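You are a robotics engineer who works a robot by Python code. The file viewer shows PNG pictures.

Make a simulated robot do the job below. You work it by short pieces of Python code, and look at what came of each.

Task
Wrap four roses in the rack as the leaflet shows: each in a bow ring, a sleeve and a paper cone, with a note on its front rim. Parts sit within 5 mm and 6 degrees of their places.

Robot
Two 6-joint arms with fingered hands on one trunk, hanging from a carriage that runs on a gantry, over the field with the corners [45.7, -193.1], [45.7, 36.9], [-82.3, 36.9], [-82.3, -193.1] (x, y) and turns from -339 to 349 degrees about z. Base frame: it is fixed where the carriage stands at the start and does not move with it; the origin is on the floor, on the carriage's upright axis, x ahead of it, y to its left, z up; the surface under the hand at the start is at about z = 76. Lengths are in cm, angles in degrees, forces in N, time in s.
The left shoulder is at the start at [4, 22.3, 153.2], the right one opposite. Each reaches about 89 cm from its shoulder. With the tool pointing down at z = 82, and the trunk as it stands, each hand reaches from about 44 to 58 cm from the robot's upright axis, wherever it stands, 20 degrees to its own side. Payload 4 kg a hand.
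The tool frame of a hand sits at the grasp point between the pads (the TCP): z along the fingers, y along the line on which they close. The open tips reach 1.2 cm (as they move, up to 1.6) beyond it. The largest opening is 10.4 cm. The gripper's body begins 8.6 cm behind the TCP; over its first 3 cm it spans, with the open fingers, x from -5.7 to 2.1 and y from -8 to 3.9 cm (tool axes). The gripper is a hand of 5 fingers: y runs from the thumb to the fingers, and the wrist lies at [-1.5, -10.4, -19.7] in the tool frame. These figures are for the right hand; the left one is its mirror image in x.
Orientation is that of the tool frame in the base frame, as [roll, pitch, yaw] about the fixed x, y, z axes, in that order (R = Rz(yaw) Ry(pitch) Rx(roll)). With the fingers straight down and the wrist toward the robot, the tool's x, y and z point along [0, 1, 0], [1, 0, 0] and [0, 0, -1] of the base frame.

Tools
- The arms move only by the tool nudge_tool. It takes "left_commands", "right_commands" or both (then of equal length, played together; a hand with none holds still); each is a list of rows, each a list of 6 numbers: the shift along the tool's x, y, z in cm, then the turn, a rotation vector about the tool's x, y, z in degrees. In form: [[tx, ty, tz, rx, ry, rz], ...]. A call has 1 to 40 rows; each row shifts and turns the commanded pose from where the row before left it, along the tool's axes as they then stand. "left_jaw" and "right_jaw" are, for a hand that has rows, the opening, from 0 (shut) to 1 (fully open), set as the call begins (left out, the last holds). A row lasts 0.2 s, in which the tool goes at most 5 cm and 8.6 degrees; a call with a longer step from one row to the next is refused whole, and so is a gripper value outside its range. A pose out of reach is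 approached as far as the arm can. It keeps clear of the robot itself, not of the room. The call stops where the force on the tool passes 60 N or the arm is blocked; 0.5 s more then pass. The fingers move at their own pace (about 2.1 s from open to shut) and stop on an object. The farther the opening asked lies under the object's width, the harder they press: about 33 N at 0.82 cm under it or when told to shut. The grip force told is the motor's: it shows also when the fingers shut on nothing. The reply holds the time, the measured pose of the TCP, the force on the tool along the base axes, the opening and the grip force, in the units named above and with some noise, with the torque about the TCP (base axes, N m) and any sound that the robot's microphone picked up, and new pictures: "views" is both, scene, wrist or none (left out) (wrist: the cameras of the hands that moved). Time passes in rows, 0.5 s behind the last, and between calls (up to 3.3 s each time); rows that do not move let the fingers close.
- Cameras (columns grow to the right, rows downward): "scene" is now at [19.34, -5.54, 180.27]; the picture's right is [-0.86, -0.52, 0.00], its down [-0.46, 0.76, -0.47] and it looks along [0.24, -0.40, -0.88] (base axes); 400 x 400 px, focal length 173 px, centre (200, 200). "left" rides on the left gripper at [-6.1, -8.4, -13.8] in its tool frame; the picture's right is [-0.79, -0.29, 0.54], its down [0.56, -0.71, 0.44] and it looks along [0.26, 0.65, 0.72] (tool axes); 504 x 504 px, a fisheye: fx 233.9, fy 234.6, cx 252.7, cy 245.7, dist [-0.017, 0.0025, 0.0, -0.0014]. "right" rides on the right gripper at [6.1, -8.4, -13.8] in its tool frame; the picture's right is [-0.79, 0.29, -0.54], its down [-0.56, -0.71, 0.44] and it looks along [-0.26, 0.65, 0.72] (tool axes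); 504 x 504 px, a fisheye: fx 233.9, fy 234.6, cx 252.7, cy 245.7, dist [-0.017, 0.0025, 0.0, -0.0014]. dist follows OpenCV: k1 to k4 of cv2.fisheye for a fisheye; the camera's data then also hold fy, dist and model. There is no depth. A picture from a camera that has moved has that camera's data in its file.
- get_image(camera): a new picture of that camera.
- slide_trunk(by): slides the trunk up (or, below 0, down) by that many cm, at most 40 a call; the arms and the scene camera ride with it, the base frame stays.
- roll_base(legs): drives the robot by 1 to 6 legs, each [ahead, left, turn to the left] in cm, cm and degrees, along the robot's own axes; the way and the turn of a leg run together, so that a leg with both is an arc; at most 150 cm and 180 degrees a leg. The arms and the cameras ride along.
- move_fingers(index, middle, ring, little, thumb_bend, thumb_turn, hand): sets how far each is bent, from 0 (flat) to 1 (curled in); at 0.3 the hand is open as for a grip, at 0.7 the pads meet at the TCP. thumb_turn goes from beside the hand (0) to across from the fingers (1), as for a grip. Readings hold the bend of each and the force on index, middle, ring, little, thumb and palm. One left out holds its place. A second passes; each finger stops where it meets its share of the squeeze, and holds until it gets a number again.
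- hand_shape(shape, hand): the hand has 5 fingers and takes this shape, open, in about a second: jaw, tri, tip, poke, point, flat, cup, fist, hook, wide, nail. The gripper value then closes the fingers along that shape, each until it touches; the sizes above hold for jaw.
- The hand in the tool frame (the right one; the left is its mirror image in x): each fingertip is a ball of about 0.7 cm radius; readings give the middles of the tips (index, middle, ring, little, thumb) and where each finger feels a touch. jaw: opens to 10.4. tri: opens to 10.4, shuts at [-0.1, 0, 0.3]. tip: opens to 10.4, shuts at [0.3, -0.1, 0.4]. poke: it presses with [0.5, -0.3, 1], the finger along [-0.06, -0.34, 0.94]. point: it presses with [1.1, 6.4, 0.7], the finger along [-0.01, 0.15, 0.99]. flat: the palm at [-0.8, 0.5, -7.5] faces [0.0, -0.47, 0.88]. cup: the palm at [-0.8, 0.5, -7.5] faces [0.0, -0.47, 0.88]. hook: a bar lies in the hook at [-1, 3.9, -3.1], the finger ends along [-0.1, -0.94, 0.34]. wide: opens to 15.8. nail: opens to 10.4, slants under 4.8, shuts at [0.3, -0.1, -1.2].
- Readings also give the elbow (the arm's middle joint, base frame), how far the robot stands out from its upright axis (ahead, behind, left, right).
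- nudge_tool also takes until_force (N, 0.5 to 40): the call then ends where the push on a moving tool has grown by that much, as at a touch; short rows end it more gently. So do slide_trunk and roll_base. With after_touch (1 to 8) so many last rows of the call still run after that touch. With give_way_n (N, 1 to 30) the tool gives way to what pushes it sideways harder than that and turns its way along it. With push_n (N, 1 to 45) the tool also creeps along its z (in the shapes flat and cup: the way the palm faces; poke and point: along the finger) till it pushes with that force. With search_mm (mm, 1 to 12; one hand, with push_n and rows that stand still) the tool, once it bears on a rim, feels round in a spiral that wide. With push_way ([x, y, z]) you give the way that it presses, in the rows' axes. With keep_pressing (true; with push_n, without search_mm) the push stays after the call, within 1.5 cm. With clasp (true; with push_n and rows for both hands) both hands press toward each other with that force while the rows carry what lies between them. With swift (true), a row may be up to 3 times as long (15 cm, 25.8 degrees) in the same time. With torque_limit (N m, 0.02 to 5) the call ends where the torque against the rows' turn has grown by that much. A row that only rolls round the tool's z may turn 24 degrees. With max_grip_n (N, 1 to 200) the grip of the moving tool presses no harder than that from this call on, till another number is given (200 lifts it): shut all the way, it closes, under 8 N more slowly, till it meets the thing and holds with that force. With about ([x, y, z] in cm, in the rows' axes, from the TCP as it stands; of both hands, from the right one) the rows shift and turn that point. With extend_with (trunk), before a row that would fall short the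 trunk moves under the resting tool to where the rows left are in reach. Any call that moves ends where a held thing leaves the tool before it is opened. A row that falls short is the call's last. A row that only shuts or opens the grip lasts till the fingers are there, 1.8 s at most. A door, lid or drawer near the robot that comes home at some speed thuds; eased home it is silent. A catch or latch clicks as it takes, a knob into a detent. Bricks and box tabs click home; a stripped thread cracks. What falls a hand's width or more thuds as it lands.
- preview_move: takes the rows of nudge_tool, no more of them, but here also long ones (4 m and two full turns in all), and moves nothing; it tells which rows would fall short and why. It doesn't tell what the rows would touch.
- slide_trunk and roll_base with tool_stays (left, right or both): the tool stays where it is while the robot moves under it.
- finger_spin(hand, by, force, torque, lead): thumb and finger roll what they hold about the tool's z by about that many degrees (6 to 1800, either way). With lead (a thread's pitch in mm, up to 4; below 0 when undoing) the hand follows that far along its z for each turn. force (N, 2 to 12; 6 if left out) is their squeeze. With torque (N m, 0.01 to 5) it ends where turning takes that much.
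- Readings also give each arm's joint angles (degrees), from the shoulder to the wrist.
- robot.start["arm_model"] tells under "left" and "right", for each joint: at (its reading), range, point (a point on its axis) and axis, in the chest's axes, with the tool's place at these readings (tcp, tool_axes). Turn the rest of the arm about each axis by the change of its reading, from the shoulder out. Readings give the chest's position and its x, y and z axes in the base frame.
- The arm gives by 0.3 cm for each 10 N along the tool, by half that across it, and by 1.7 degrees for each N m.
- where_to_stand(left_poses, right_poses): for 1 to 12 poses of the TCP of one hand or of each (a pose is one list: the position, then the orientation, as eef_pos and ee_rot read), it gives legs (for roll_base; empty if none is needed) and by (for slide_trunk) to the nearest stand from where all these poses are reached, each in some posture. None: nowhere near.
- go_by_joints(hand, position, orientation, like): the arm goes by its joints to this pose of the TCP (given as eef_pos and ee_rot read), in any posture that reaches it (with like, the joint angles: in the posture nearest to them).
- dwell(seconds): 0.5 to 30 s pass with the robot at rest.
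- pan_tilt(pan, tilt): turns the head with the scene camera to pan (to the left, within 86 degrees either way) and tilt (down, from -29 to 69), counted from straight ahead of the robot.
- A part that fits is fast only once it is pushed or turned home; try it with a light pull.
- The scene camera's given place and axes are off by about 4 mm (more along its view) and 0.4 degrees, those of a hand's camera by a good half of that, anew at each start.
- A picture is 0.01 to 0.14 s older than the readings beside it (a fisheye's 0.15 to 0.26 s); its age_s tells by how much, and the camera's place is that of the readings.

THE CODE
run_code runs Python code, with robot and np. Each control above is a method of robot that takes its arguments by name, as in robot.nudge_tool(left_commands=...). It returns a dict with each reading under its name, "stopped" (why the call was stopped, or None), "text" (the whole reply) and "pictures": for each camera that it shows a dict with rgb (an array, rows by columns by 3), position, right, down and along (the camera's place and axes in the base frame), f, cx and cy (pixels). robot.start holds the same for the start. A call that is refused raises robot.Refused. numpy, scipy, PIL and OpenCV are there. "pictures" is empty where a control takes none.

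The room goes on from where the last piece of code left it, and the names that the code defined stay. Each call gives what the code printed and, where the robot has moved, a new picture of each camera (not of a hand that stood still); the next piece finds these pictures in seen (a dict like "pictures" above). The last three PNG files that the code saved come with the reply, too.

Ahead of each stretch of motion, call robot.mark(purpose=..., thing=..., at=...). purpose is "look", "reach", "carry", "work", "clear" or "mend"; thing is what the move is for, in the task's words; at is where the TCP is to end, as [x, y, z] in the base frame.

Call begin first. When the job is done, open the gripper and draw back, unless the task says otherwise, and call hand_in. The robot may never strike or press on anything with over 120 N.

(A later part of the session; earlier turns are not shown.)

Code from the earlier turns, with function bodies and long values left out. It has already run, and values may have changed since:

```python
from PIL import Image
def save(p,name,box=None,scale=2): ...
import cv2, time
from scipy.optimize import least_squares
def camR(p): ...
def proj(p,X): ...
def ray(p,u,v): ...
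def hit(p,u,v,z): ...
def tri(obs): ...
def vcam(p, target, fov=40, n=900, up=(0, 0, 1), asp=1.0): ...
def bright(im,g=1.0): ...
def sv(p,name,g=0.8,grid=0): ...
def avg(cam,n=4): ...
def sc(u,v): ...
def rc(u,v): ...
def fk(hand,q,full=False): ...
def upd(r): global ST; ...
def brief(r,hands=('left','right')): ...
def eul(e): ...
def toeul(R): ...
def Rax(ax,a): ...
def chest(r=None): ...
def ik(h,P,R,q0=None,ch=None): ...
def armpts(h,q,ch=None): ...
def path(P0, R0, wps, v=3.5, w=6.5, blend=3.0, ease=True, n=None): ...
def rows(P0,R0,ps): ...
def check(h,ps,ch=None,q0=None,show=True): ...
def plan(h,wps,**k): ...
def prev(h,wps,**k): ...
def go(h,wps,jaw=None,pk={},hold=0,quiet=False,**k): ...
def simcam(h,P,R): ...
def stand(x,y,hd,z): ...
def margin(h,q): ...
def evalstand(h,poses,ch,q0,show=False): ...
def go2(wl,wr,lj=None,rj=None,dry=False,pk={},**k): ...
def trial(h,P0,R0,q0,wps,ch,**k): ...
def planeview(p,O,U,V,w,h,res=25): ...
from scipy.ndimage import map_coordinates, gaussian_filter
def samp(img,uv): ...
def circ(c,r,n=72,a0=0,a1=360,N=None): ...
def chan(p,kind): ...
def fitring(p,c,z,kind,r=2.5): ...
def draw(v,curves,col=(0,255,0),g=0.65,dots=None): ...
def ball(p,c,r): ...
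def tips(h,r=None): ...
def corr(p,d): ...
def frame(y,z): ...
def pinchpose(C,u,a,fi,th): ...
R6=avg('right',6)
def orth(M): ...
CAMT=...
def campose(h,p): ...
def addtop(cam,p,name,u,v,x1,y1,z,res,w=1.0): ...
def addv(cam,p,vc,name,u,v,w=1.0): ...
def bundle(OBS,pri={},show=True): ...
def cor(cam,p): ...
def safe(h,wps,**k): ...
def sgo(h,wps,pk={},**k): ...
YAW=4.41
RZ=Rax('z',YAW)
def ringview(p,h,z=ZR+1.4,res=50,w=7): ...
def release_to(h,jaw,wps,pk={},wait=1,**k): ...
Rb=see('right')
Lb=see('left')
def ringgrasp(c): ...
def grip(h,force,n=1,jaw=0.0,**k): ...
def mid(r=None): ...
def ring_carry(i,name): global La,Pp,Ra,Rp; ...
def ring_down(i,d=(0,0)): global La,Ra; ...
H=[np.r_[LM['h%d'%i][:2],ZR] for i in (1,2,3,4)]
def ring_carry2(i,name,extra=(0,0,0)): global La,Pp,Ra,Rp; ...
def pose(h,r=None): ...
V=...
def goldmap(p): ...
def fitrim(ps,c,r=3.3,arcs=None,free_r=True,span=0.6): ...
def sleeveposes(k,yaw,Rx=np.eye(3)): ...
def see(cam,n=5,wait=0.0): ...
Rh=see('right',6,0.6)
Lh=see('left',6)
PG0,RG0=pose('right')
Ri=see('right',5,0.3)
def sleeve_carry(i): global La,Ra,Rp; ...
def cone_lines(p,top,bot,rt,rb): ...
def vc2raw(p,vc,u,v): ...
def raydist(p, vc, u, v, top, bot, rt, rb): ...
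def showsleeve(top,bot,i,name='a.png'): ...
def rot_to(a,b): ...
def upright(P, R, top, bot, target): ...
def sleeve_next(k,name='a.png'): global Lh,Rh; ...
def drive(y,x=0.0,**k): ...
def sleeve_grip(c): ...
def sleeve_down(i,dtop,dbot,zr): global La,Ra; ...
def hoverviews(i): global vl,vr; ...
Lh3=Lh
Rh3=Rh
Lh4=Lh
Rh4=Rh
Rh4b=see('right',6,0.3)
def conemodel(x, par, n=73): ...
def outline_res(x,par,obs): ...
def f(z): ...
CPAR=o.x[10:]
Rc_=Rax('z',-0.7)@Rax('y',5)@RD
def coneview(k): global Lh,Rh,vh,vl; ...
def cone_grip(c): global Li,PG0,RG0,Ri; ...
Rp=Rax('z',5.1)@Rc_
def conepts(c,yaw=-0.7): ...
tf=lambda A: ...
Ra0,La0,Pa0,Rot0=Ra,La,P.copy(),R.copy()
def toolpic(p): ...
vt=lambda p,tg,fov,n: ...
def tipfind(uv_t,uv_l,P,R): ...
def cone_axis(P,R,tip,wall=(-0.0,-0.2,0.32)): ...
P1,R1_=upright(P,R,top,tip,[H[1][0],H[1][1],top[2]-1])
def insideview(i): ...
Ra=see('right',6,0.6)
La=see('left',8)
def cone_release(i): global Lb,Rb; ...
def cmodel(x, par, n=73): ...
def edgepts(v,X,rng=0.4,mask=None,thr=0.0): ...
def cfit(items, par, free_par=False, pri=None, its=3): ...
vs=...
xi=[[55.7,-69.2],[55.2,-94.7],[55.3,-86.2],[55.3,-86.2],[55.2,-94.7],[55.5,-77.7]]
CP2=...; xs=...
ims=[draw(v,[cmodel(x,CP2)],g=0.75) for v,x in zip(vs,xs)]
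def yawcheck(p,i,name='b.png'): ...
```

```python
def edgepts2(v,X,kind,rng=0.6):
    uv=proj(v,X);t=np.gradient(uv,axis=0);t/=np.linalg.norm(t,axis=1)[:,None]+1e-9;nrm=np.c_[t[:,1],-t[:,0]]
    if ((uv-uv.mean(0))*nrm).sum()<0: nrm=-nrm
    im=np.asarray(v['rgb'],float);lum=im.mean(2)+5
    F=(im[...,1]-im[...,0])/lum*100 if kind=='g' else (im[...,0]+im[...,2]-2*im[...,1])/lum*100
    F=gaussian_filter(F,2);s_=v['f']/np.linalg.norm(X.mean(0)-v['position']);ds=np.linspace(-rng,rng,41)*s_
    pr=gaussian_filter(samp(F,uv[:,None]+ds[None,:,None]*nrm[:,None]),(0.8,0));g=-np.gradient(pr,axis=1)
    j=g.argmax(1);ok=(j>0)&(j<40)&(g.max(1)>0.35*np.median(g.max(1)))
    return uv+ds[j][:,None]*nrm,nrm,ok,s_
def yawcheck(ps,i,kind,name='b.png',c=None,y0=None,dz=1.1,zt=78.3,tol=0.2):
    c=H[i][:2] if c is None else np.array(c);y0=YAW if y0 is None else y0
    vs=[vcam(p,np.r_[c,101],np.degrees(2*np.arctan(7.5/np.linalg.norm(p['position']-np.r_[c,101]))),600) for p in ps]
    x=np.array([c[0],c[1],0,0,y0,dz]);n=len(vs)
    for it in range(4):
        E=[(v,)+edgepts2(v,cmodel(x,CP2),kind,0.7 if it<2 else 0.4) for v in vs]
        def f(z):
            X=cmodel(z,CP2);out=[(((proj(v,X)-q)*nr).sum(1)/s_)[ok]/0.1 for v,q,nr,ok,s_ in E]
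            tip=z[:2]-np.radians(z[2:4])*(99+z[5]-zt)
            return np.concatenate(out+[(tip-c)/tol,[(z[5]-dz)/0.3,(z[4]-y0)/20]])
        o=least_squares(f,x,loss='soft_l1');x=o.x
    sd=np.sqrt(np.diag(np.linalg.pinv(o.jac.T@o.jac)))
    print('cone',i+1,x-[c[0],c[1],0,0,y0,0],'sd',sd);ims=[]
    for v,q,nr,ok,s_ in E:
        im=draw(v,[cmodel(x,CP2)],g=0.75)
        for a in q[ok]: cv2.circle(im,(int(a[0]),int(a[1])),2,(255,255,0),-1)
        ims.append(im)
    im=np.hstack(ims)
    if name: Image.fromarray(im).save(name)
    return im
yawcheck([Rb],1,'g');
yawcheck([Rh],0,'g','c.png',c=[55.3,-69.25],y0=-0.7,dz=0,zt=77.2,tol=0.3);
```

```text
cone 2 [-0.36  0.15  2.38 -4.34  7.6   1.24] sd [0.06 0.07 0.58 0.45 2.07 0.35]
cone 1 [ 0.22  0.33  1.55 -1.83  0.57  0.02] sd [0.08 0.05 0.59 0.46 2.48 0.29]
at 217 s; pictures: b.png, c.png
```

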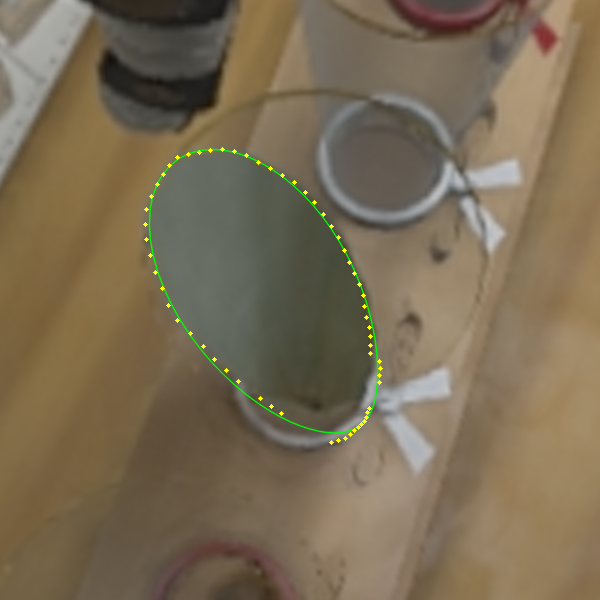

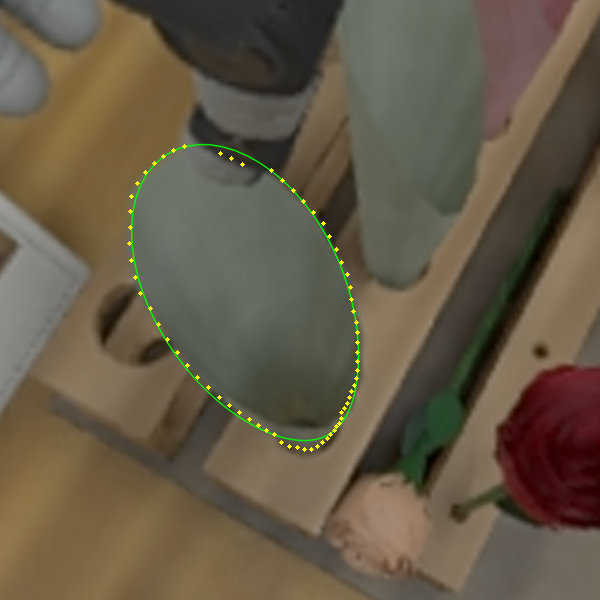

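```python
c=H[1][:2]
v=vcam(Rb,np.r_[c,95],22,700);X=cmodel([c[0],c[1],0,0,YAW,1.1],CP2)
i1=bright(v['rgb'],0.7);i2=draw(v,[X,circ(np.r_[c,78.4],0.8),circ(np.r_[c,89.2],1.75),circ(np.r_[c,89.25],2.42)],g=0.7)
Image.fromarray(np.hstack([i1,i2])).save('a.png')
v=vcam(Lb,np.r_[c,94],34,1000);i1=bright(v['rgb'],0.6);i2=draw(v,[X,circ(np.r_[c,78.4],0.8),circ(np.r_[c,89.25],2.6),circ(np.r_[c,105.25],3.52)],g=0.6)
Image.fromarray(np.hstack([i1[:,250:750],i2[:,250:750]])).save('b.png')
Sb=see('scene',8);v=vcam(Sb,np.r_[c,95],22,700);sv(v,'c.png')
```

```text
at 217 s; pictures: a.png, b.png, c.png
```

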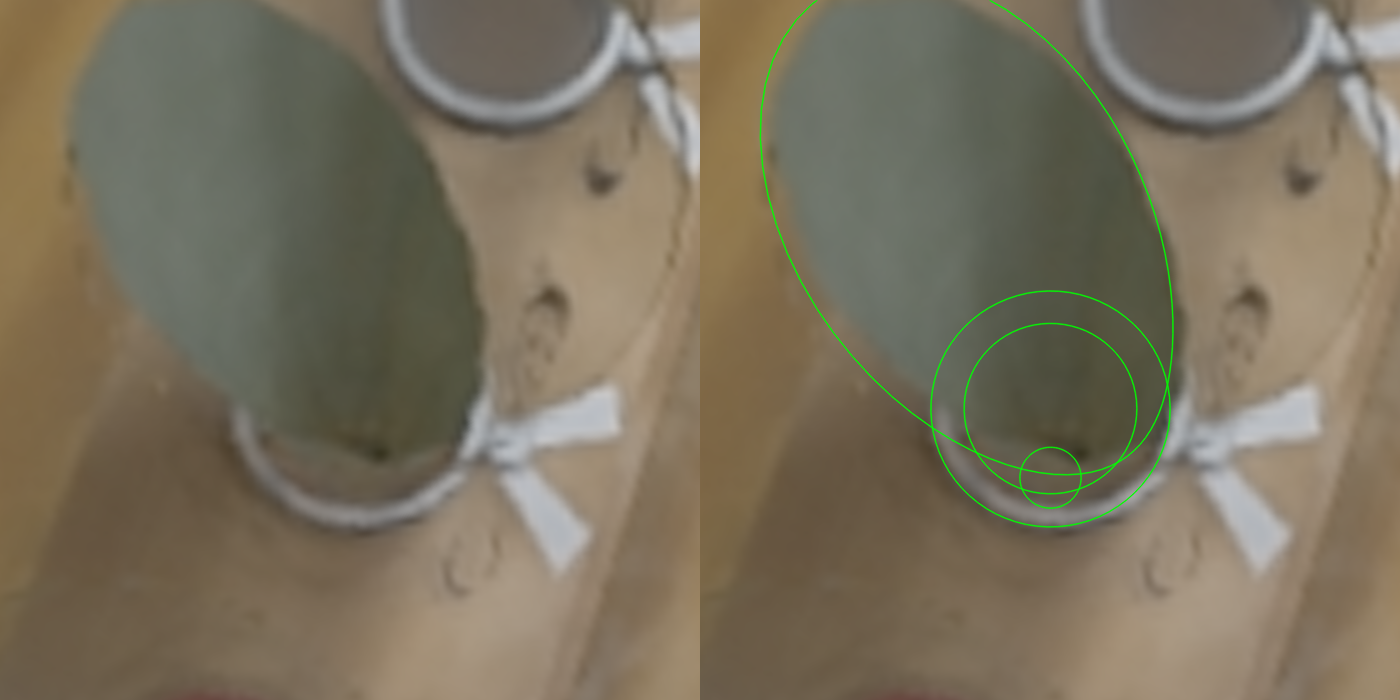

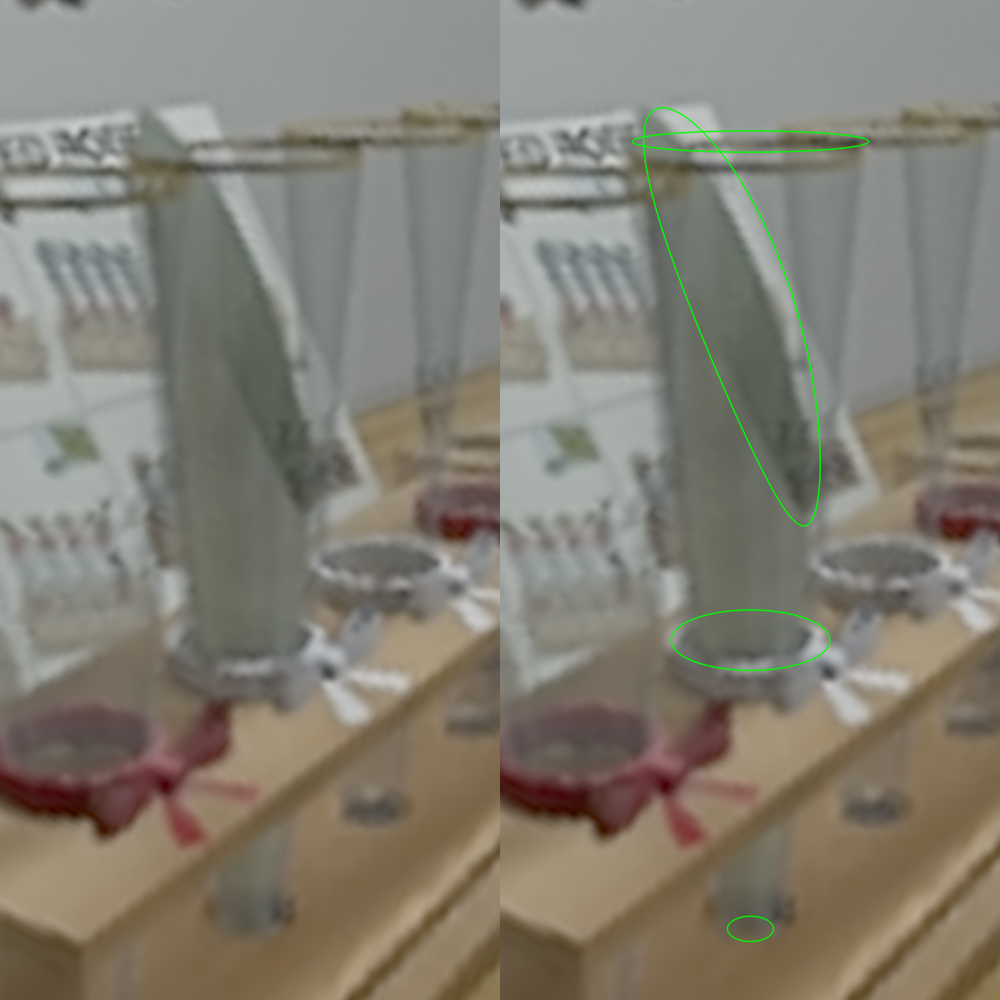

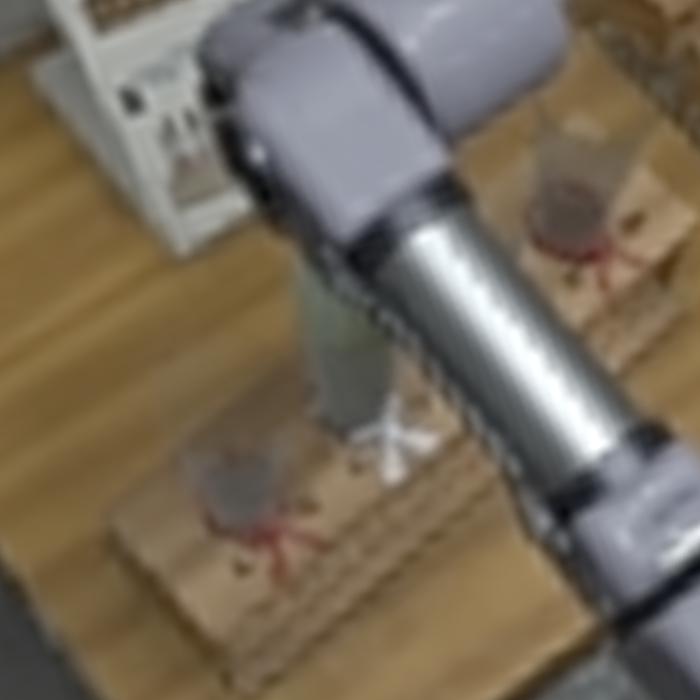

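```python
def manfit(obs,c,y0=None,dz=1.1,zt=78.3,tol=0.12):
    y0=YAW if y0 is None else y0;c=np.array(c)
    def f(z):
        X=cmodel(z,CP2,721);out=[]
        for k,(v,pts,off) in enumerate(obs):
            uv=proj(v,X)+np.array(off)+z[6+2*k:8+2*k];s_=v['f']/np.linalg.norm(X.mean(0)-v['position']);cen=uv.mean(0)
            t=np.gradient(uv,axis=0);t/=np.linalg.norm(t,axis=1)[:,None]+1e-12
            for q in pts:
                j=np.linalg.norm(uv-q,axis=1).argmin();d=np.array(q)-uv[j];out.append((d[0]*t[j,1]-d[1]*t[j,0])/s_/0.08)
            out+=list(z[6+2*k:8+2*k]/s_/0.1)
        tip=z[:2]-np.radians(z[2:4])*(99+z[5]-zt)
        return np.r_[out,(tip-c)/tol,(z[5]-dz)/0.3,(z[4]-y0)/30]
    o=least_squares(f,np.r_[c,0,0,y0,dz,np.zeros(2*len(obs))],loss='soft_l1');x=o.x
    sd=np.sqrt(np.diag(np.linalg.pinv(o.jac.T@o.jac)))
    print(x[:6]-[c[0],c[1],0,0,y0,0],'sd',sd[:6],'rms',np.sqrt(np.mean(o.fun**2)));ims=[]
    for k,(v,pts,off) in enumerate(obs):
        w=dict(v);w['cx']=v['cx']+off[0]+x[6+2*k];w['cy']=v['cy']+off[1]+x[7+2*k]
        im=draw(w,[cmodel(x,CP2)],g=0.7)
        for a in pts: cv2.circle(im,(int(a[0]),int(a[1])),2,(255,255,0),-1)
        ims.append(cv2.resize(im,(700,700)))
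    Image.fromarray(np.hstack(ims)).save('a.png');return x
vR=vcam(Rb,np.r_[c,95],22,700);vL=vcam(Lb,np.r_[c,94],34,1000)
pR=[(68,150),(80,70),(120,10),(290,2),(350,45),(410,110),(445,190),(478,260),(486,330),(470,420),(440,452),(380,465),(320,455),(270,432),(190,370),(110,275),(78,200)]
pL=[(u+250,v) for u,v in [(235,370),(265,435),(303,510),(160,115),(212,172),(245,235),(280,315),(300,385),(310,450),(143,108)]]
manfit([(vR,pR,(10,-3))],c);manfit([(vL,pL,(-3,3))],c);manfit([(vR,pR,(10,-3)),(vL,pL,(-3,3))],c);
```

```text
[ 0.01 -0.05  0.11 -0.1   6.98  1.2 ] sd [0.11 0.09 0.36 0.31 2.44 0.3 ] rms 0.4099855802718109
[ 0.76 -0.92  2.05 -2.37 12.29  1.19] sd [0.43 0.52 1.13 1.41 1.56 0.11] rms 0.31692200404065923
[ 0.02 -0.08  0.26 -0.12 13.14  1.33] sd [0.09 0.08 0.3  0.3  0.93 0.13] rms 0.8048964563217671
at 217 s; pictures: a.png
```

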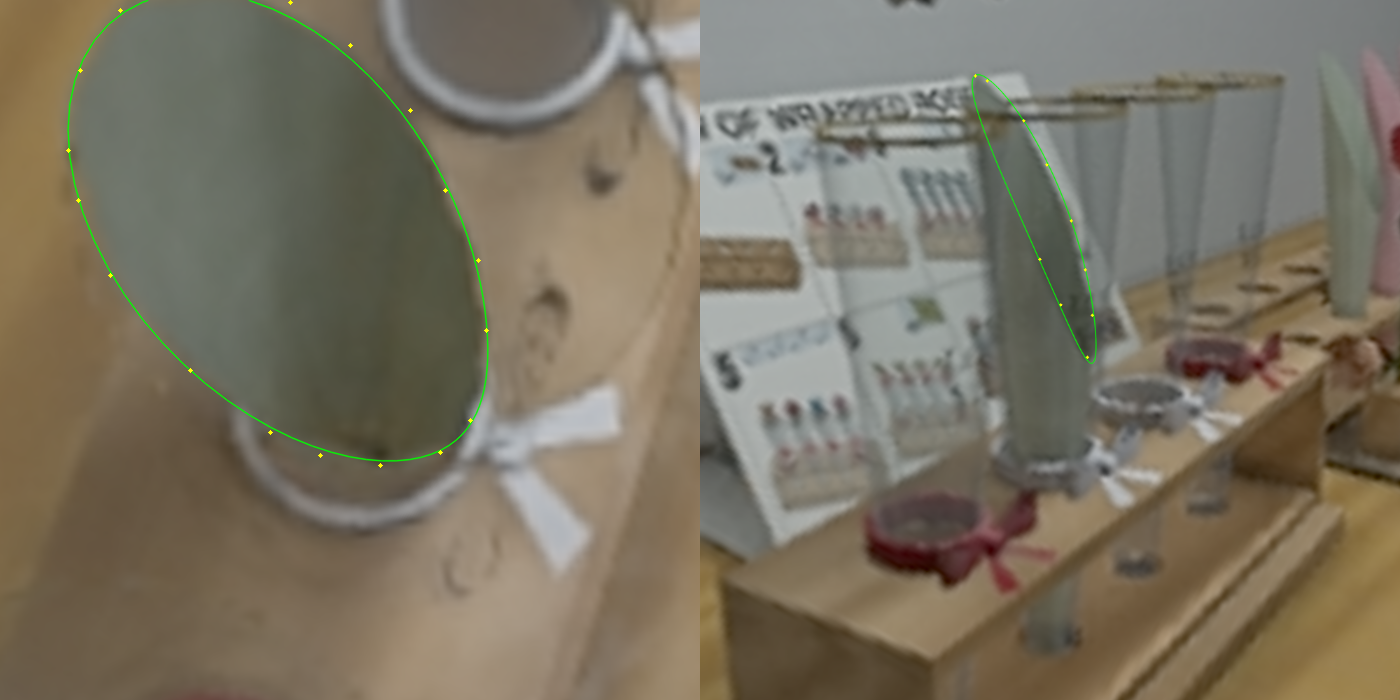

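```python
vL1=vcam(La,np.r_[c,99],20,700);vL2=vcam(Lb,np.r_[c,99],20,700);vL0=vcam(Lh,[55.5,-69.2,98],20,700)
ims=[]
for v,x in ((vL0,[55.5,-69.2,0,0,-0.7,0]),(vL1,[c[0],c[1],0,0,YAW,2.2]),(vL2,[c[0],c[1],0,0,YAW,1.2])):
    im=np.asarray(v['rgb'],float);im=np.clip((im-30)*2.2,0,255);w=dict(v);w['rgb']=im
    ims.append(np.vstack([bright(im,1)[50:650,175:525],draw(w,[cmodel(x,CP2)],g=1)[50:650,175:525]]))
sv(np.hstack(ims),'a.png',1,100)
ims=[bright(vt(p,[0,-2.5,8],40,700)['rgb'],0.7) for p in (Ra0,Ra)]
sv(np.hstack(ims),'b.png',1,100)
```

```text
at 217 s; pictures: a.png, b.png
```

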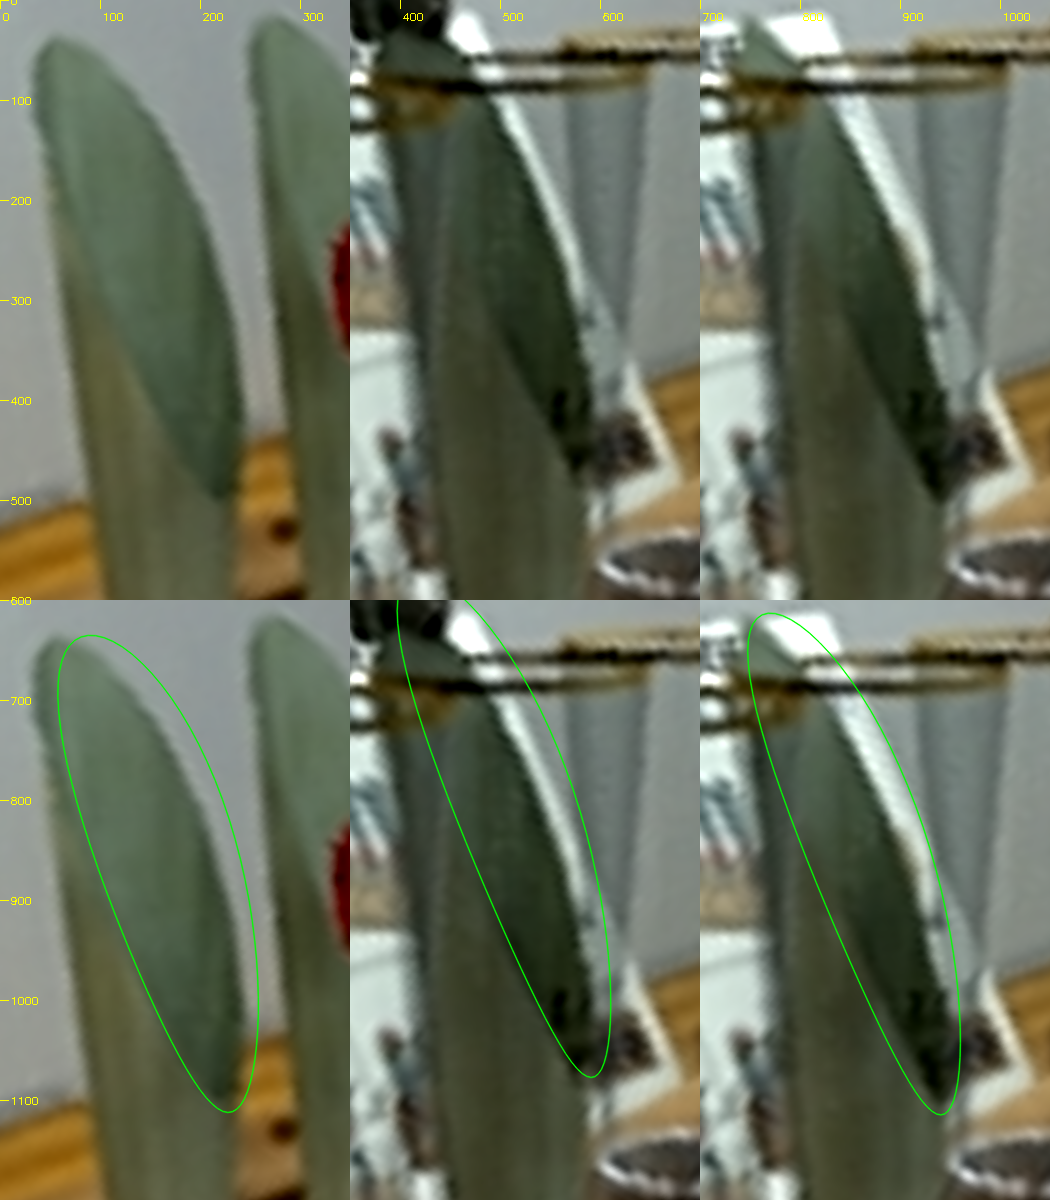

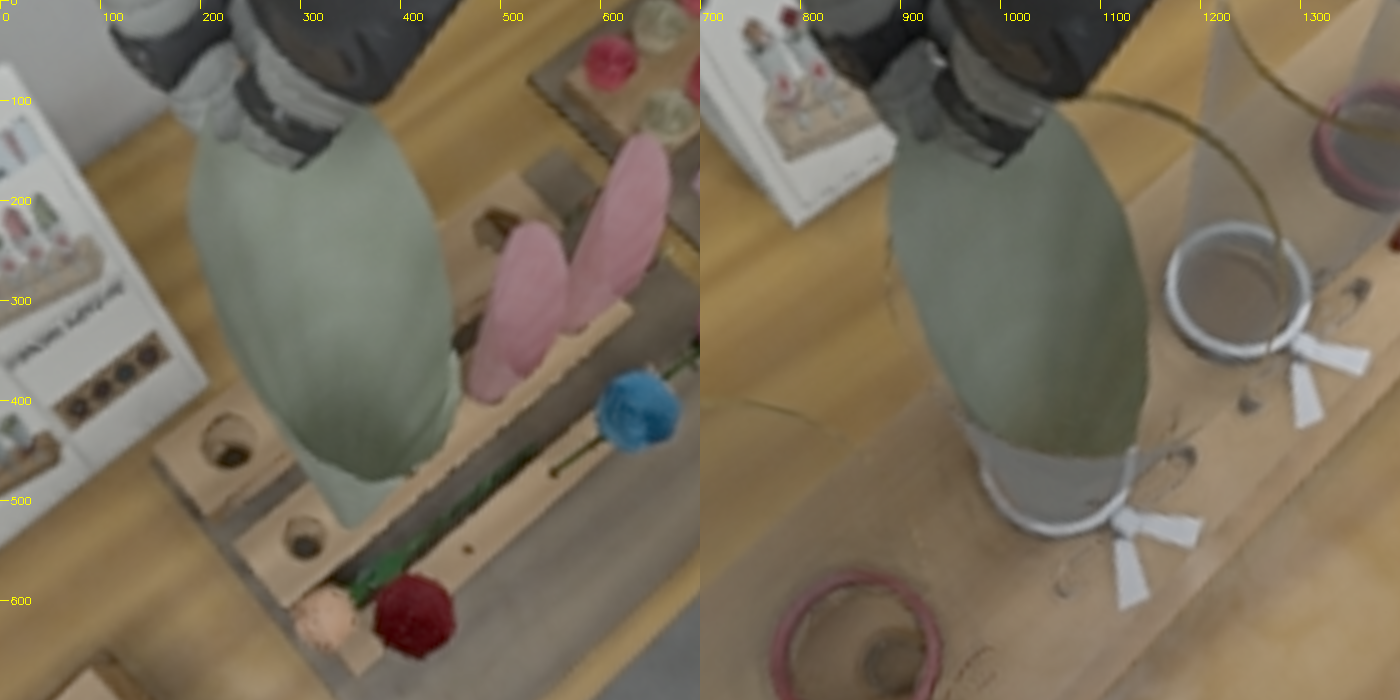

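```python
def conefull(x):
    X=cmodel(x,CP2,361);M=Rax('y',x[2])@Rax('x',-x[3]);tip=np.array([x[0],x[1],99+x[5]])+M@[0,0,-22.1]
    return X,tip
def airfit(obs,x0,name='a.png'):
    # obs: (view, outline points, tip point)
    def f(z):
        X,tip=conefull(z);out=[]
        for k,(v,pts,tp) in enumerate(obs):
            off=z[6+2*k:8+2*k];uv=proj(v,X)+off;s_=v['f']/np.linalg.norm(X.mean(0)-v['position'])
            t=np.gradient(uv,axis=0);t/=np.linalg.norm(t,axis=1)[:,None]+1e-12
            for q in pts:
                j=np.linalg.norm(uv-q,axis=1).argmin();d=np.array(q)-uv[j];out.append((d[0]*t[j,1]-d[1]*t[j,0])/s_/0.08)
            if tp is not None: out+=list((proj(v,tip)+off-tp)/(v['f']/np.linalg.norm(tip-v['position']))/0.08)
            out+=list(off/s_/(0.02 if k==0 else 0.25))
        return np.array(out)
    o=least_squares(f,np.r_[x0,np.zeros(2*len(obs))],loss='soft_l1');x=o.x
    sd=np.sqrt(np.diag(np.linalg.pinv(o.jac.T@o.jac)));print(x[:6],'sd',sd[:6],'rms',np.sqrt(np.mean(o.fun**2)));ims=[]
    for k,(v,pts,tp) in enumerate(obs):
        w=dict(v);w['cx']=v['cx']+x[6+2*k];w['cy']=v['cy']+x[7+2*k];X,tip=conefull(x)
        im=draw(w,[X,tip[None]],g=0.7)
        for a in pts: cv2.circle(im,(int(a[0]),int(a[1])),2,(255,255,0),-1)
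        ims.append(cv2.resize(im,(700,700)))
    Image.fromarray(np.hstack(ims)).save(name);return x[:6]
def toworld(v,P,R):
    w=dict(v);w['position']=P+R@v['position']
    for k in('right','down','along'):w[k]=R@v[k]
    return w
vR=toworld(vt(Ra0,[0,-2.5,8],40,700),Pa0,Rot0)
pR=[(203,145),(190,205),(200,280),(222,360),(260,425),(305,462),(365,480),(410,475),(365,112),(400,155),(432,215),(450,290)]
x=airfit([(vR,pR,(353,512))],[54.6,-69.4,2.5,0,5,31.6]);print('tool yaw',toeul(Rot0))
vR=toworld(vt(Ri,[0,-2.5,8],46,700),PG0,RG0)
pR=[(222,165),(213,215),(222,285),(247,355),(285,420),(320,445),(365,456),(395,445),(417,410),(430,320),(422,245),(395,185),(365,145)]
x=manfit([(vR,pR,(0,0))],[55.25,-69.3],y0=-0.7,dz=0,zt=77.2,tol=0.3)
sv(vcam(La0,Pa0-[3,0,7],18,700),'b.png',0.8,100)
```

```text
[ 54.43 -69.12   3.54   1.2    0.24  31.25] sd [0.15 0.07 0.44 0.26 4.23 0.36] rms 0.8586856494949539
tool yaw [-175.17    0.05   94.54]
[0.37 0.26 1.15 0.56 2.78 0.04] sd [0.15 0.11 0.73 0.6  2.98 0.28] rms 0.4980645428459251
at 217 s; pictures: a.png, b.png
```

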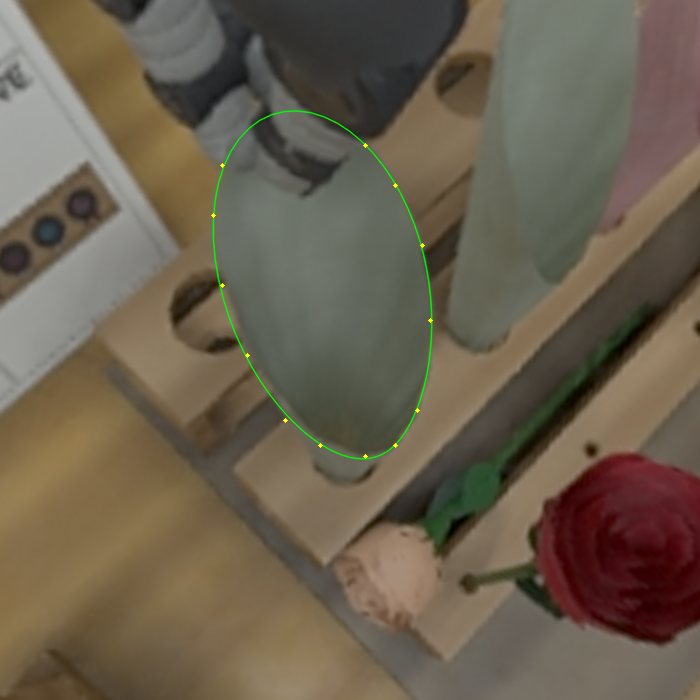

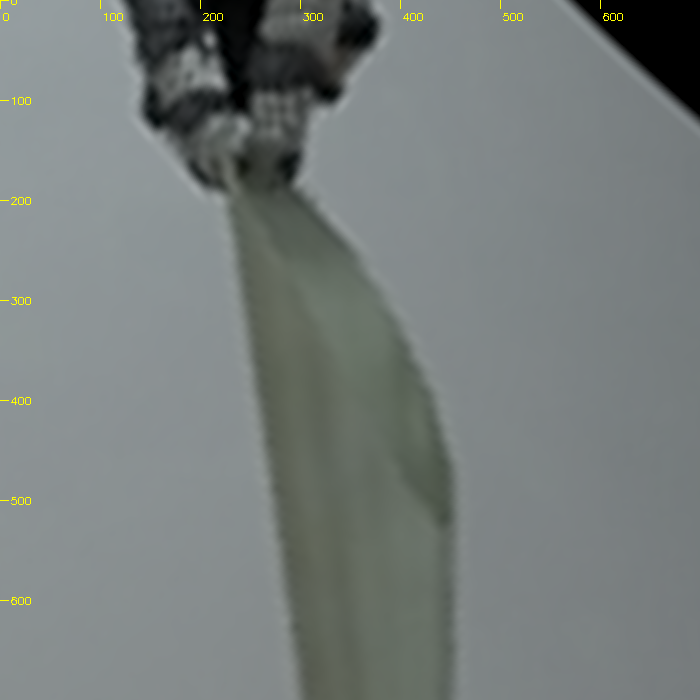

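```python
def surf(x,nt=120,nh=60):
    r99,k,zc,A,B=CP2;th=np.linspace(-np.pi,np.pi,nt,endpoint=False)
    zt=zc+A*np.cos(th)+B*np.cos(2*th)-99
    M=Rax('y',x[2])@Rax('x',-x[3])@Rax('z',x[4])
    f=lambda zz:np.c_[(r99+k*zz)*np.cos(th),(r99+k*zz)*np.sin(th),zz]@M.T+[x[0],x[1],99+x[5]]
    return f(zt),f(np.full(nt,-22.1))
def rowext(v,x,ys):
    T_,B_=surf(x);a=proj(v,T_);b=proj(v,B_)
    S0_=np.vstack([a,a]);S1_=np.vstack([b,np.roll(a,1,0)])
    t=(ys[:,None]-S0_[None,:,1])/(S1_[None,:,1]-S0_[None,:,1]+1e-9);ok=(t>=0)&(t<=1)
    U=S0_[None,:,0]+t*(S1_[None,:,0]-S0_[None,:,0])
    return np.where(ok,U,1e4).min(1),np.where(ok,U,-1e4).max(1),b[:,1].max()
def silfit(p,x0,zlo,zhi,kind='g',name=None,tipz=True):
    x0=np.array(x0,float);cen=np.r_[x0[:2],(zlo+zhi)/2];d=np.linalg.norm(cen-p['position'])
    v=vcam(p,cen,np.degrees(2*np.arctan(((zhi-zlo)/2+3)/d)),900);s_=v['f']/d
    im=np.asarray(v['rgb'],float);y0=proj(v,np.r_[x0[:2],zhi])[1];y1=proj(v,np.r_[x0[:2],zlo])[1];ys=np.arange(y0,y1,s_*0.25)
    G=[gaussian_filter(im[...,c],(1.5,0.5)) for c in range(3)];x=np.r_[x0,0.]
    u=np.cross(v['along'],[0,0,1]);u/=np.linalg.norm(u);w=np.cross([0,0,1],u)
    for it in range(3):
        l,r_,_=rowext(v,x,ys);E=[]
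        for e,sg in((l,1),(r_,-1)):
            ds=np.linspace(-1,1,61)*s_*(1.3 if it==0 else 0.6);pts=np.stack([e[:,None]+sg*ds[None],np.repeat(ys[:,None],61,1)],-1)
            pr=np.stack([samp(g,pts) for g in G],-1);gm=np.linalg.norm(np.gradient(pr,axis=1),axis=2);j=gm.argmax(1)
            wt=np.where(np.abs(np.arange(61)[None]-j[:,None])<=(5 if it==0 else 10),gm,0)**2
            E.append((e+sg*(wt*ds).sum(1)/wt.sum(1),(np.abs(e)<5000)))
        def f(z):
            l,r_,yb=rowext(v,z,ys);a=np.clip((l-z[6]*s_-E[0][0])/s_,-2,2)[E[0][1]];b=np.clip((r_+z[6]*s_-E[1][0])/s_,-2,2)[E[1][1]]
            return np.r_[a/0.06,b/0.06,((z[:2]-x0[:2])@w[:2])/0.3,((z[2:4]-x0[2:4])@w[:2])/0.4,(z[5]-x0[5])/0.12,z[6]/0.1,(z[4]-x0[4])/30]
        o=least_squares(f,x,loss='soft_l1',diff_step=None,x_scale=[.1,.1,.3,.3,2,.1,.05]);x=o.x
    sd=np.sqrt(np.diag(np.linalg.pinv(o.jac.T@o.jac)));print('sil',x,'sd yaw',sd[4].round(2),'rms',np.sqrt(np.mean(o.fun**2)).round(2))
    out=draw(v,[surf(x)[0]],g=0.75)
    for e,ok in E:
        for a,b in zip(e[ok],ys[ok]): cv2.circle(out,(int(a),int(b)),1,(255,255,0),-1)
    out=out[:,250:650]
    if name: Image.fromarray(out).save(name)
    return x,out
ims=[]
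for p,x0,zl,zh in ((Lh,[55.9,-68.9,0.5,0,0,0],94,104.3),(Lh3,[55.6,-69.2,0.5,0,0,0],90,104.3),(La0,[54.5,-69.2,3.5,0.5,5,31.5],112,133.5)):
    x,im=silfit(p,x0,zl,zh);ims.append(im)
Image.fromarray(np.hstack(ims)).save('a.png')
```

```text
sil [ 55.87 -68.9    1.37   0.76   4.76  -0.04   0.02] sd yaw 1.39 rms 0.59
sil [ 55.82 -68.89   1.17   0.73   6.72  -0.19   0.04] sd yaw 0.93 rms 0.81
sil [ 54.96 -69.09   3.94   0.71   8.91  31.24   0.04] sd yaw 1.77 rms 0.83
at 217 s; pictures: a.png
```

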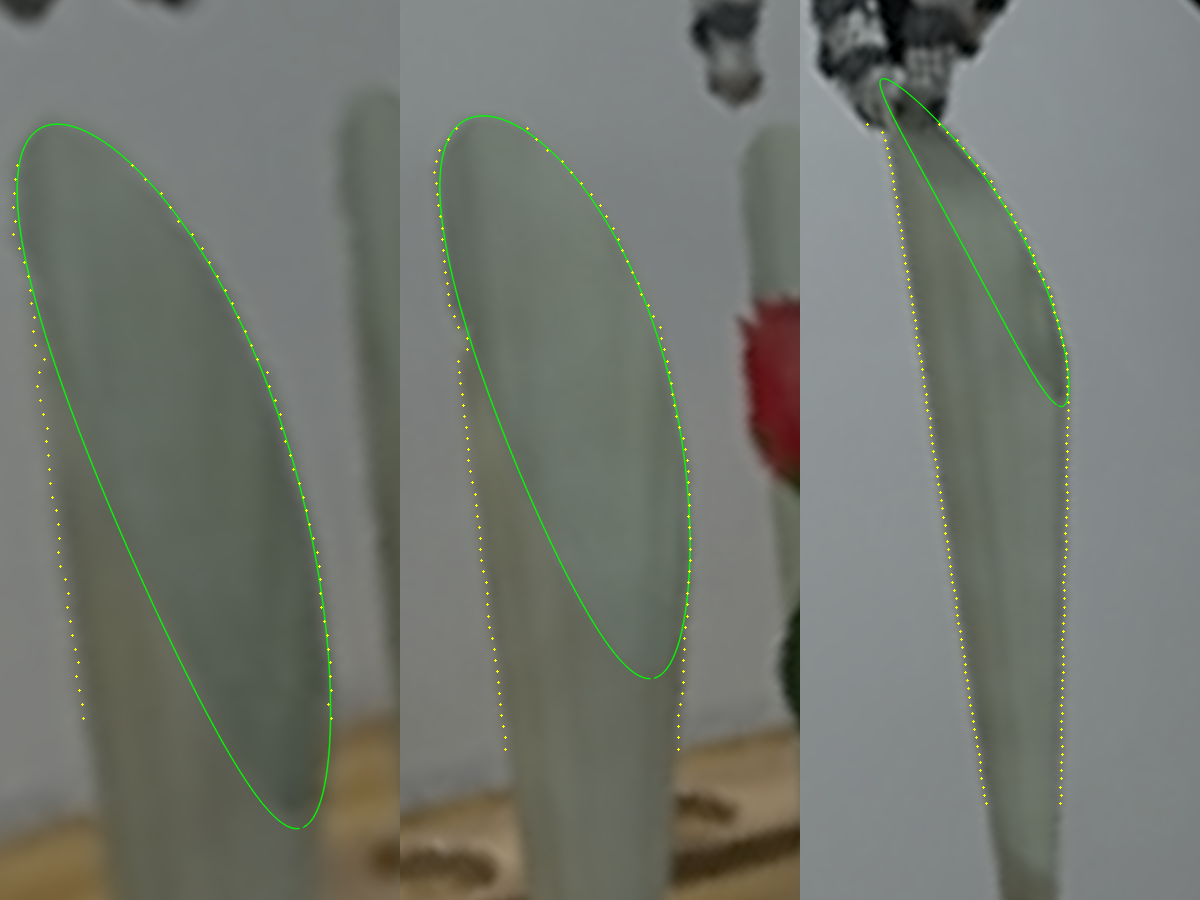

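```python
def frontpose(i,z=110.5,R=None):
    R=Rc_ if R is None else R
    cam=np.r_[H[i][:2],0]+RZ@np.array([-4.0,0,0]);P=cam-R@CAMT['right'][0];P[2]=z;return P,R
Pf,Rf_=frontpose(1);print(Pf)
robot.mark(purpose='reach',thing='second green paper cone',at=[58.8,-77.8,104.4])
r=sgo('right',[(Pf,Rf_)],pk=dict(v=2.5))
Rf2=see('right',8,0.6)
def frontview(p,i,dz=1.2,name='a.png',c=None,y0=None):
    c=H[i][:2] if c is None else c;y0=YAW if y0 is None else y0
    v=vcam(p,np.r_[c,99],24,800,up=Rax('z',y0)[:,0])
    i1=bright(v['rgb'],0.7);i2=draw(v,[cmodel([c[0],c[1],0,0,y0,dz],CP2),np.array([np.r_[c,78.4]]),circ(np.r_[c,105.25],3.52)],g=0.7)
    sv(np.hstack([i1[:,50:750],i2[:,50:750]]),name,1,100);return v
vF=frontview(Rf2,1)
```

```text
[ 53.33 -36.32 110.5 ]
right 5 rows; err 0.0 qmin [ 17.  -0.   0.  78.   1. -66.  -2.] qmax [ 20.   7.   0.  81.   7. -65.  -1.] maxstep 2.7 end [ 17.   7.   0.  81.   7. -66.  -1.]
t 218.3 stopped None base [-3.22, -3.55, 0.1] chest [-3.07, -3.93, 161.74]
  right [53.41, -36.31, 110.6] [-175.0, 0.0, 89.3] F [0.2, 0.3, -1.0] T [-0.02, -0.02, 0.02] w 2.8 g 0.1 ff [0.1, 0.0, 0.1, 0.1, 0.1, 0.1] q [17.0, 7.1, 0.0, 80.7, 7.1, -65.8, -0.4]
  off [ 0.06 -0.01  0.04] [-0.03  0.01 -0.06]
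at 218 s; pictures: scene, right, a.png
```

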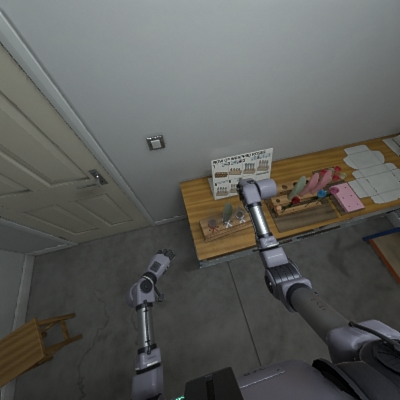

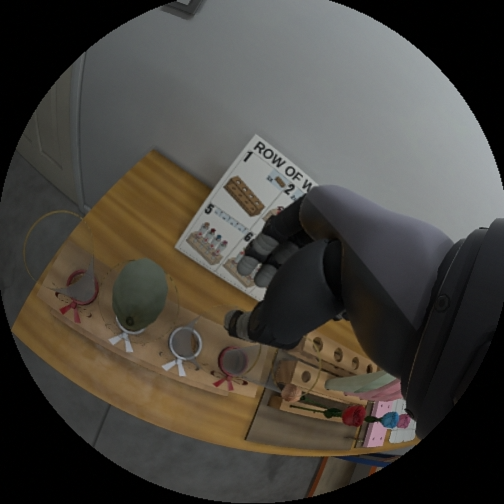

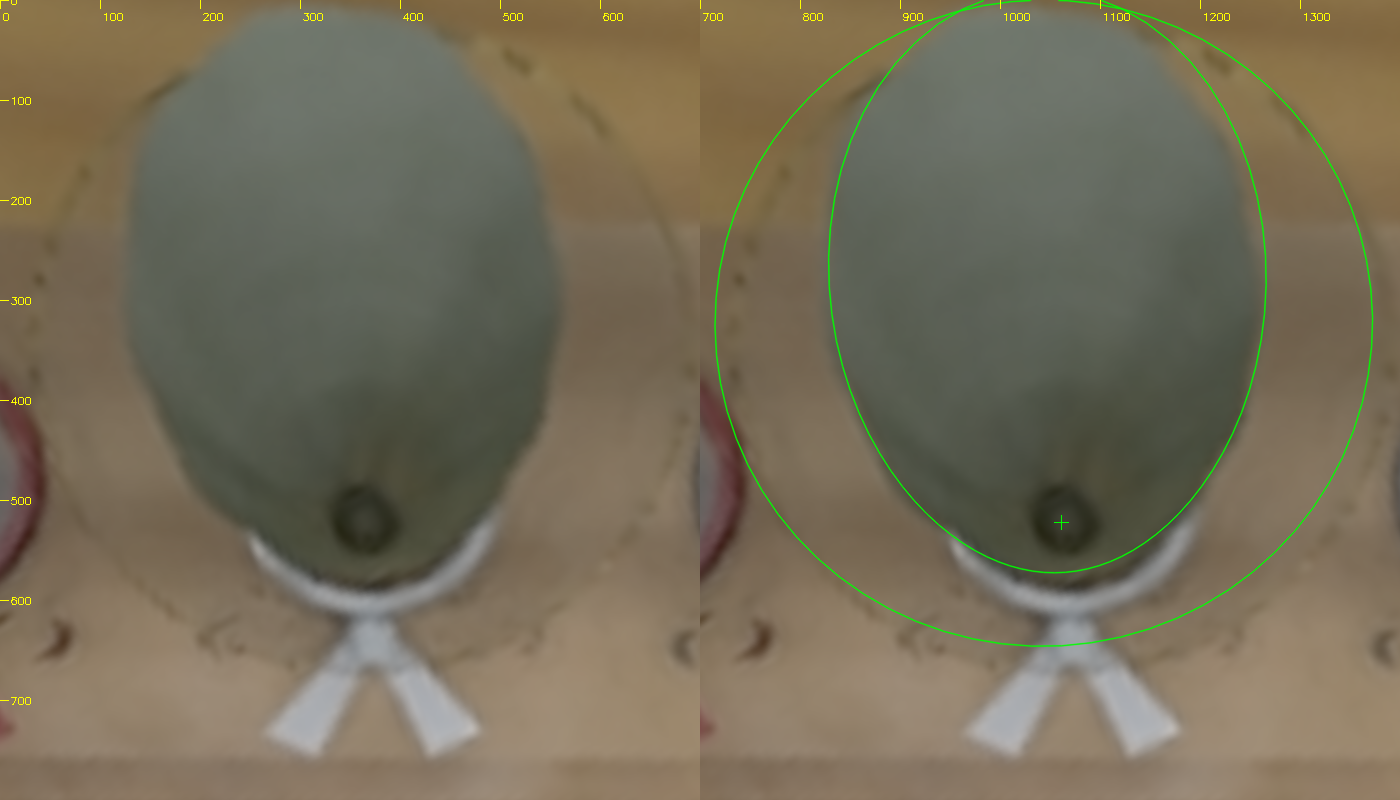

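```python
def frontfit(p,i,kind,dz=1.2,name='a.png',c=None,y0=None,zt=78.5):
    c=np.array(H[i][:2] if c is None else c);y0=YAW if y0 is None else y0
    v=vcam(p,np.r_[c+Rax('z',y0)[:2,0]*0.6,99],28,700,up=Rax('z',y0)[:,0])
    I=gaussian_filter(np.asarray(v['rgb'],float).mean(2),5);t0=proj(v,np.r_[c,zt]);st=v['f']/np.linalg.norm(np.r_[c,zt]-v['position'])
    a=np.linspace(0,2*np.pi,24,endpoint=False);cs=np.c_[np.cos(a),np.sin(a)]*st
    best=min((samp(I,t0+[du,dv]+0.4*cs).mean()-samp(I,t0+[du,dv]+0.95*cs).mean(),du,dv) for du in range(-30,31) for dv in range(-30,31))
    tp=t0+best[1:]
    x=np.array([c[0],c[1],0,0,y0,dz,0.])
    for it in range(4):
        q,nr,ok,s_=edgepts2(v,cmodel(x,CP2,121),kind,0.5 if it<2 else 0.3)
        def f(z):
            X=cmodel(z,CP2,121);tip=np.r_[z[:2]-np.radians(z[2:4])*(99+z[5]-zt),zt]
            return np.r_[((((proj(v,X)-q)*nr).sum(1)/s_+z[6])[ok]/0.1),(proj(v,tip)-tp)/st/0.04,(z[5]-dz)/0.2,(z[4]-y0)/30,z[6]/0.1]
        o=least_squares(f,x,loss='soft_l1');x=o.x
    sd=np.sqrt(np.diag(np.linalg.pinv(o.jac.T@o.jac)))
    print('cone',i+1,x-[c[0],c[1],0,0,y0,0,0],'sd yaw',sd[4].round(2))
    im=draw(v,[cmodel(x,CP2)],g=0.75);cv2.drawMarker(im,(int(tp[0]),int(tp[1])),(255,255,0),cv2.MARKER_CROSS,12)
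    for a in q[ok]: cv2.circle(im,(int(a[0]),int(a[1])),2,(255,255,0),-1)
    if name: Image.fromarray(im).save(name)
    return x,im
x,i1=frontfit(Rf2,1,'g',name=None)
x,i2=frontfit(Rh4,3,'p',dz=0,c=[55.0,-94.7],y0=-0.7,zt=77.3,name=None)
x,i3=frontfit(Rh3,2,'p',dz=0,c=[55.1,-86.2],y0=-0.7,zt=77.3,name=None)
Image.fromarray(np.hstack([i1[:,100:600],i2[:,100:600],i3[:,100:600]])).save('a.png')
```

```text
cone 2 [-0.02 -0.6   2.64 -2.45 38.57  1.22  0.12] sd yaw 2.82
cone 4 [ 0.18 -0.15  0.85 -0.5   8.02  0.14 -0.02] sd yaw 7.51
cone 3 [ 0.19 -0.21  1.02 -0.74  9.27  0.08 -0.03] sd yaw 7.69
at 218 s; pictures: a.png
```

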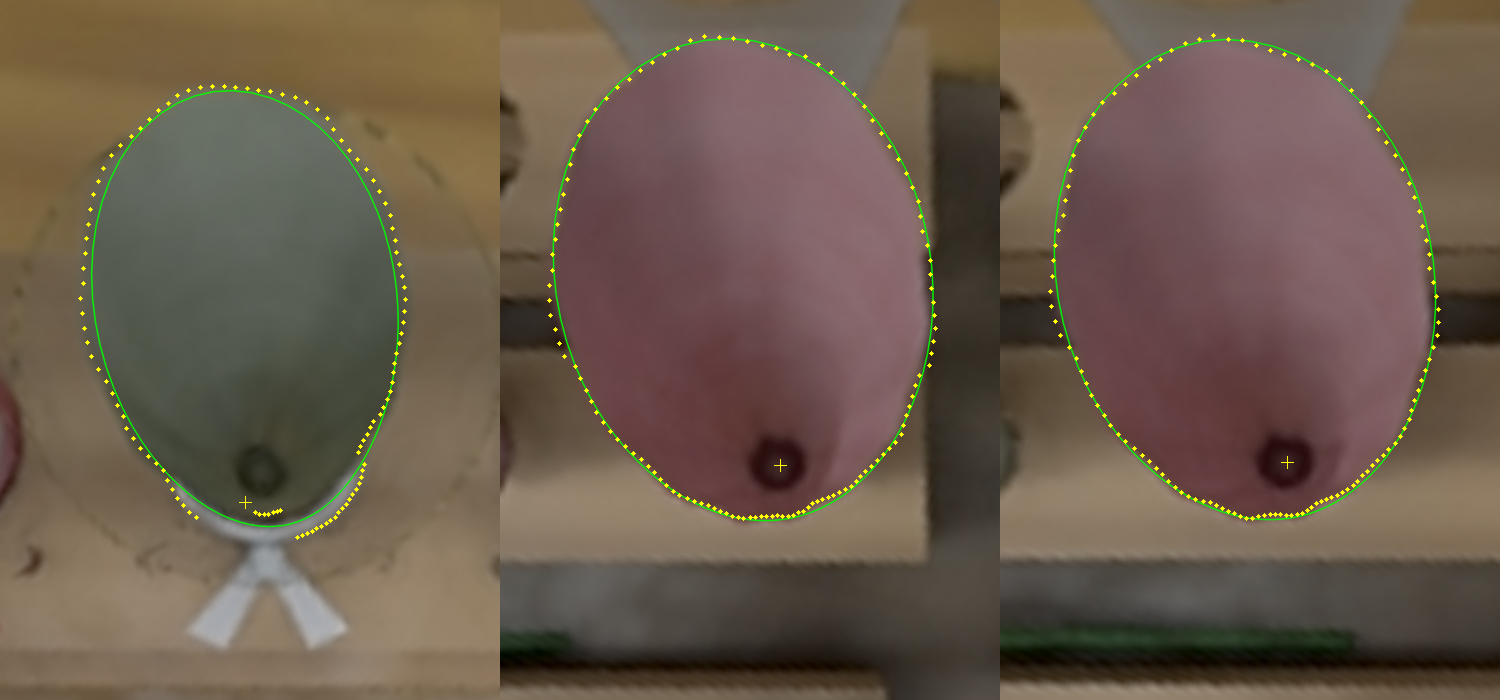

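```python
def enh(v,lo=None,hi=None):
    im=np.asarray(v['rgb'],float);h,w=im.shape[:2];c_=im[h//4:3*h//4,w//3:2*w//3]
    lo=np.percentile(c_,1) if lo is None else lo;hi=np.percentile(c_,99) if hi is None else hi
    o=dict(v);o['rgb']=np.clip((im-lo)/(hi-lo)*215+20,0,255);return o
def conecrop(p,c,yaw,dz=0,n=700,ov=True,lean=(0,0)):
    cen=np.r_[c,98+dz];d=np.linalg.norm(cen-p['position']);v=vcam(p,cen,np.degrees(2*np.arctan(9/d)),n)
    w=enh(v);return v,draw(w,[cmodel([c[0],c[1],lean[0],lean[1],yaw,dz],CP2)] if ov else [],g=1)[:,n//4:3*n//4]
R6c=cor('right',R6)
L=[(V['R1'],[55.6,-69.15]),(V['R2'],[55.6,-69.15]),(V['R1'],[55.3,-77.7]),(V['R9'],[55.3,-77.7])]
VV=[conecrop(p,c_,-0.7,ov=False) for p,c_ in L]
sv(np.hstack([a[1] for a in VV]),'a.png',1,100)
L2_=[(V['R9'],[55.3,-86.2]),(V['L6'],[55.6,-69.15]),(Lh,[55.3,-77.7]),(Lh4,[55.3,-86.2])]
VV2=[conecrop(p,c_,-0.7,ov=False) for p,c_ in L2_]
sv(np.hstack([a[1] for a in VV2]),'b.png',1,100)
```

```text
at 218 s; pictures: a.png, b.png
```

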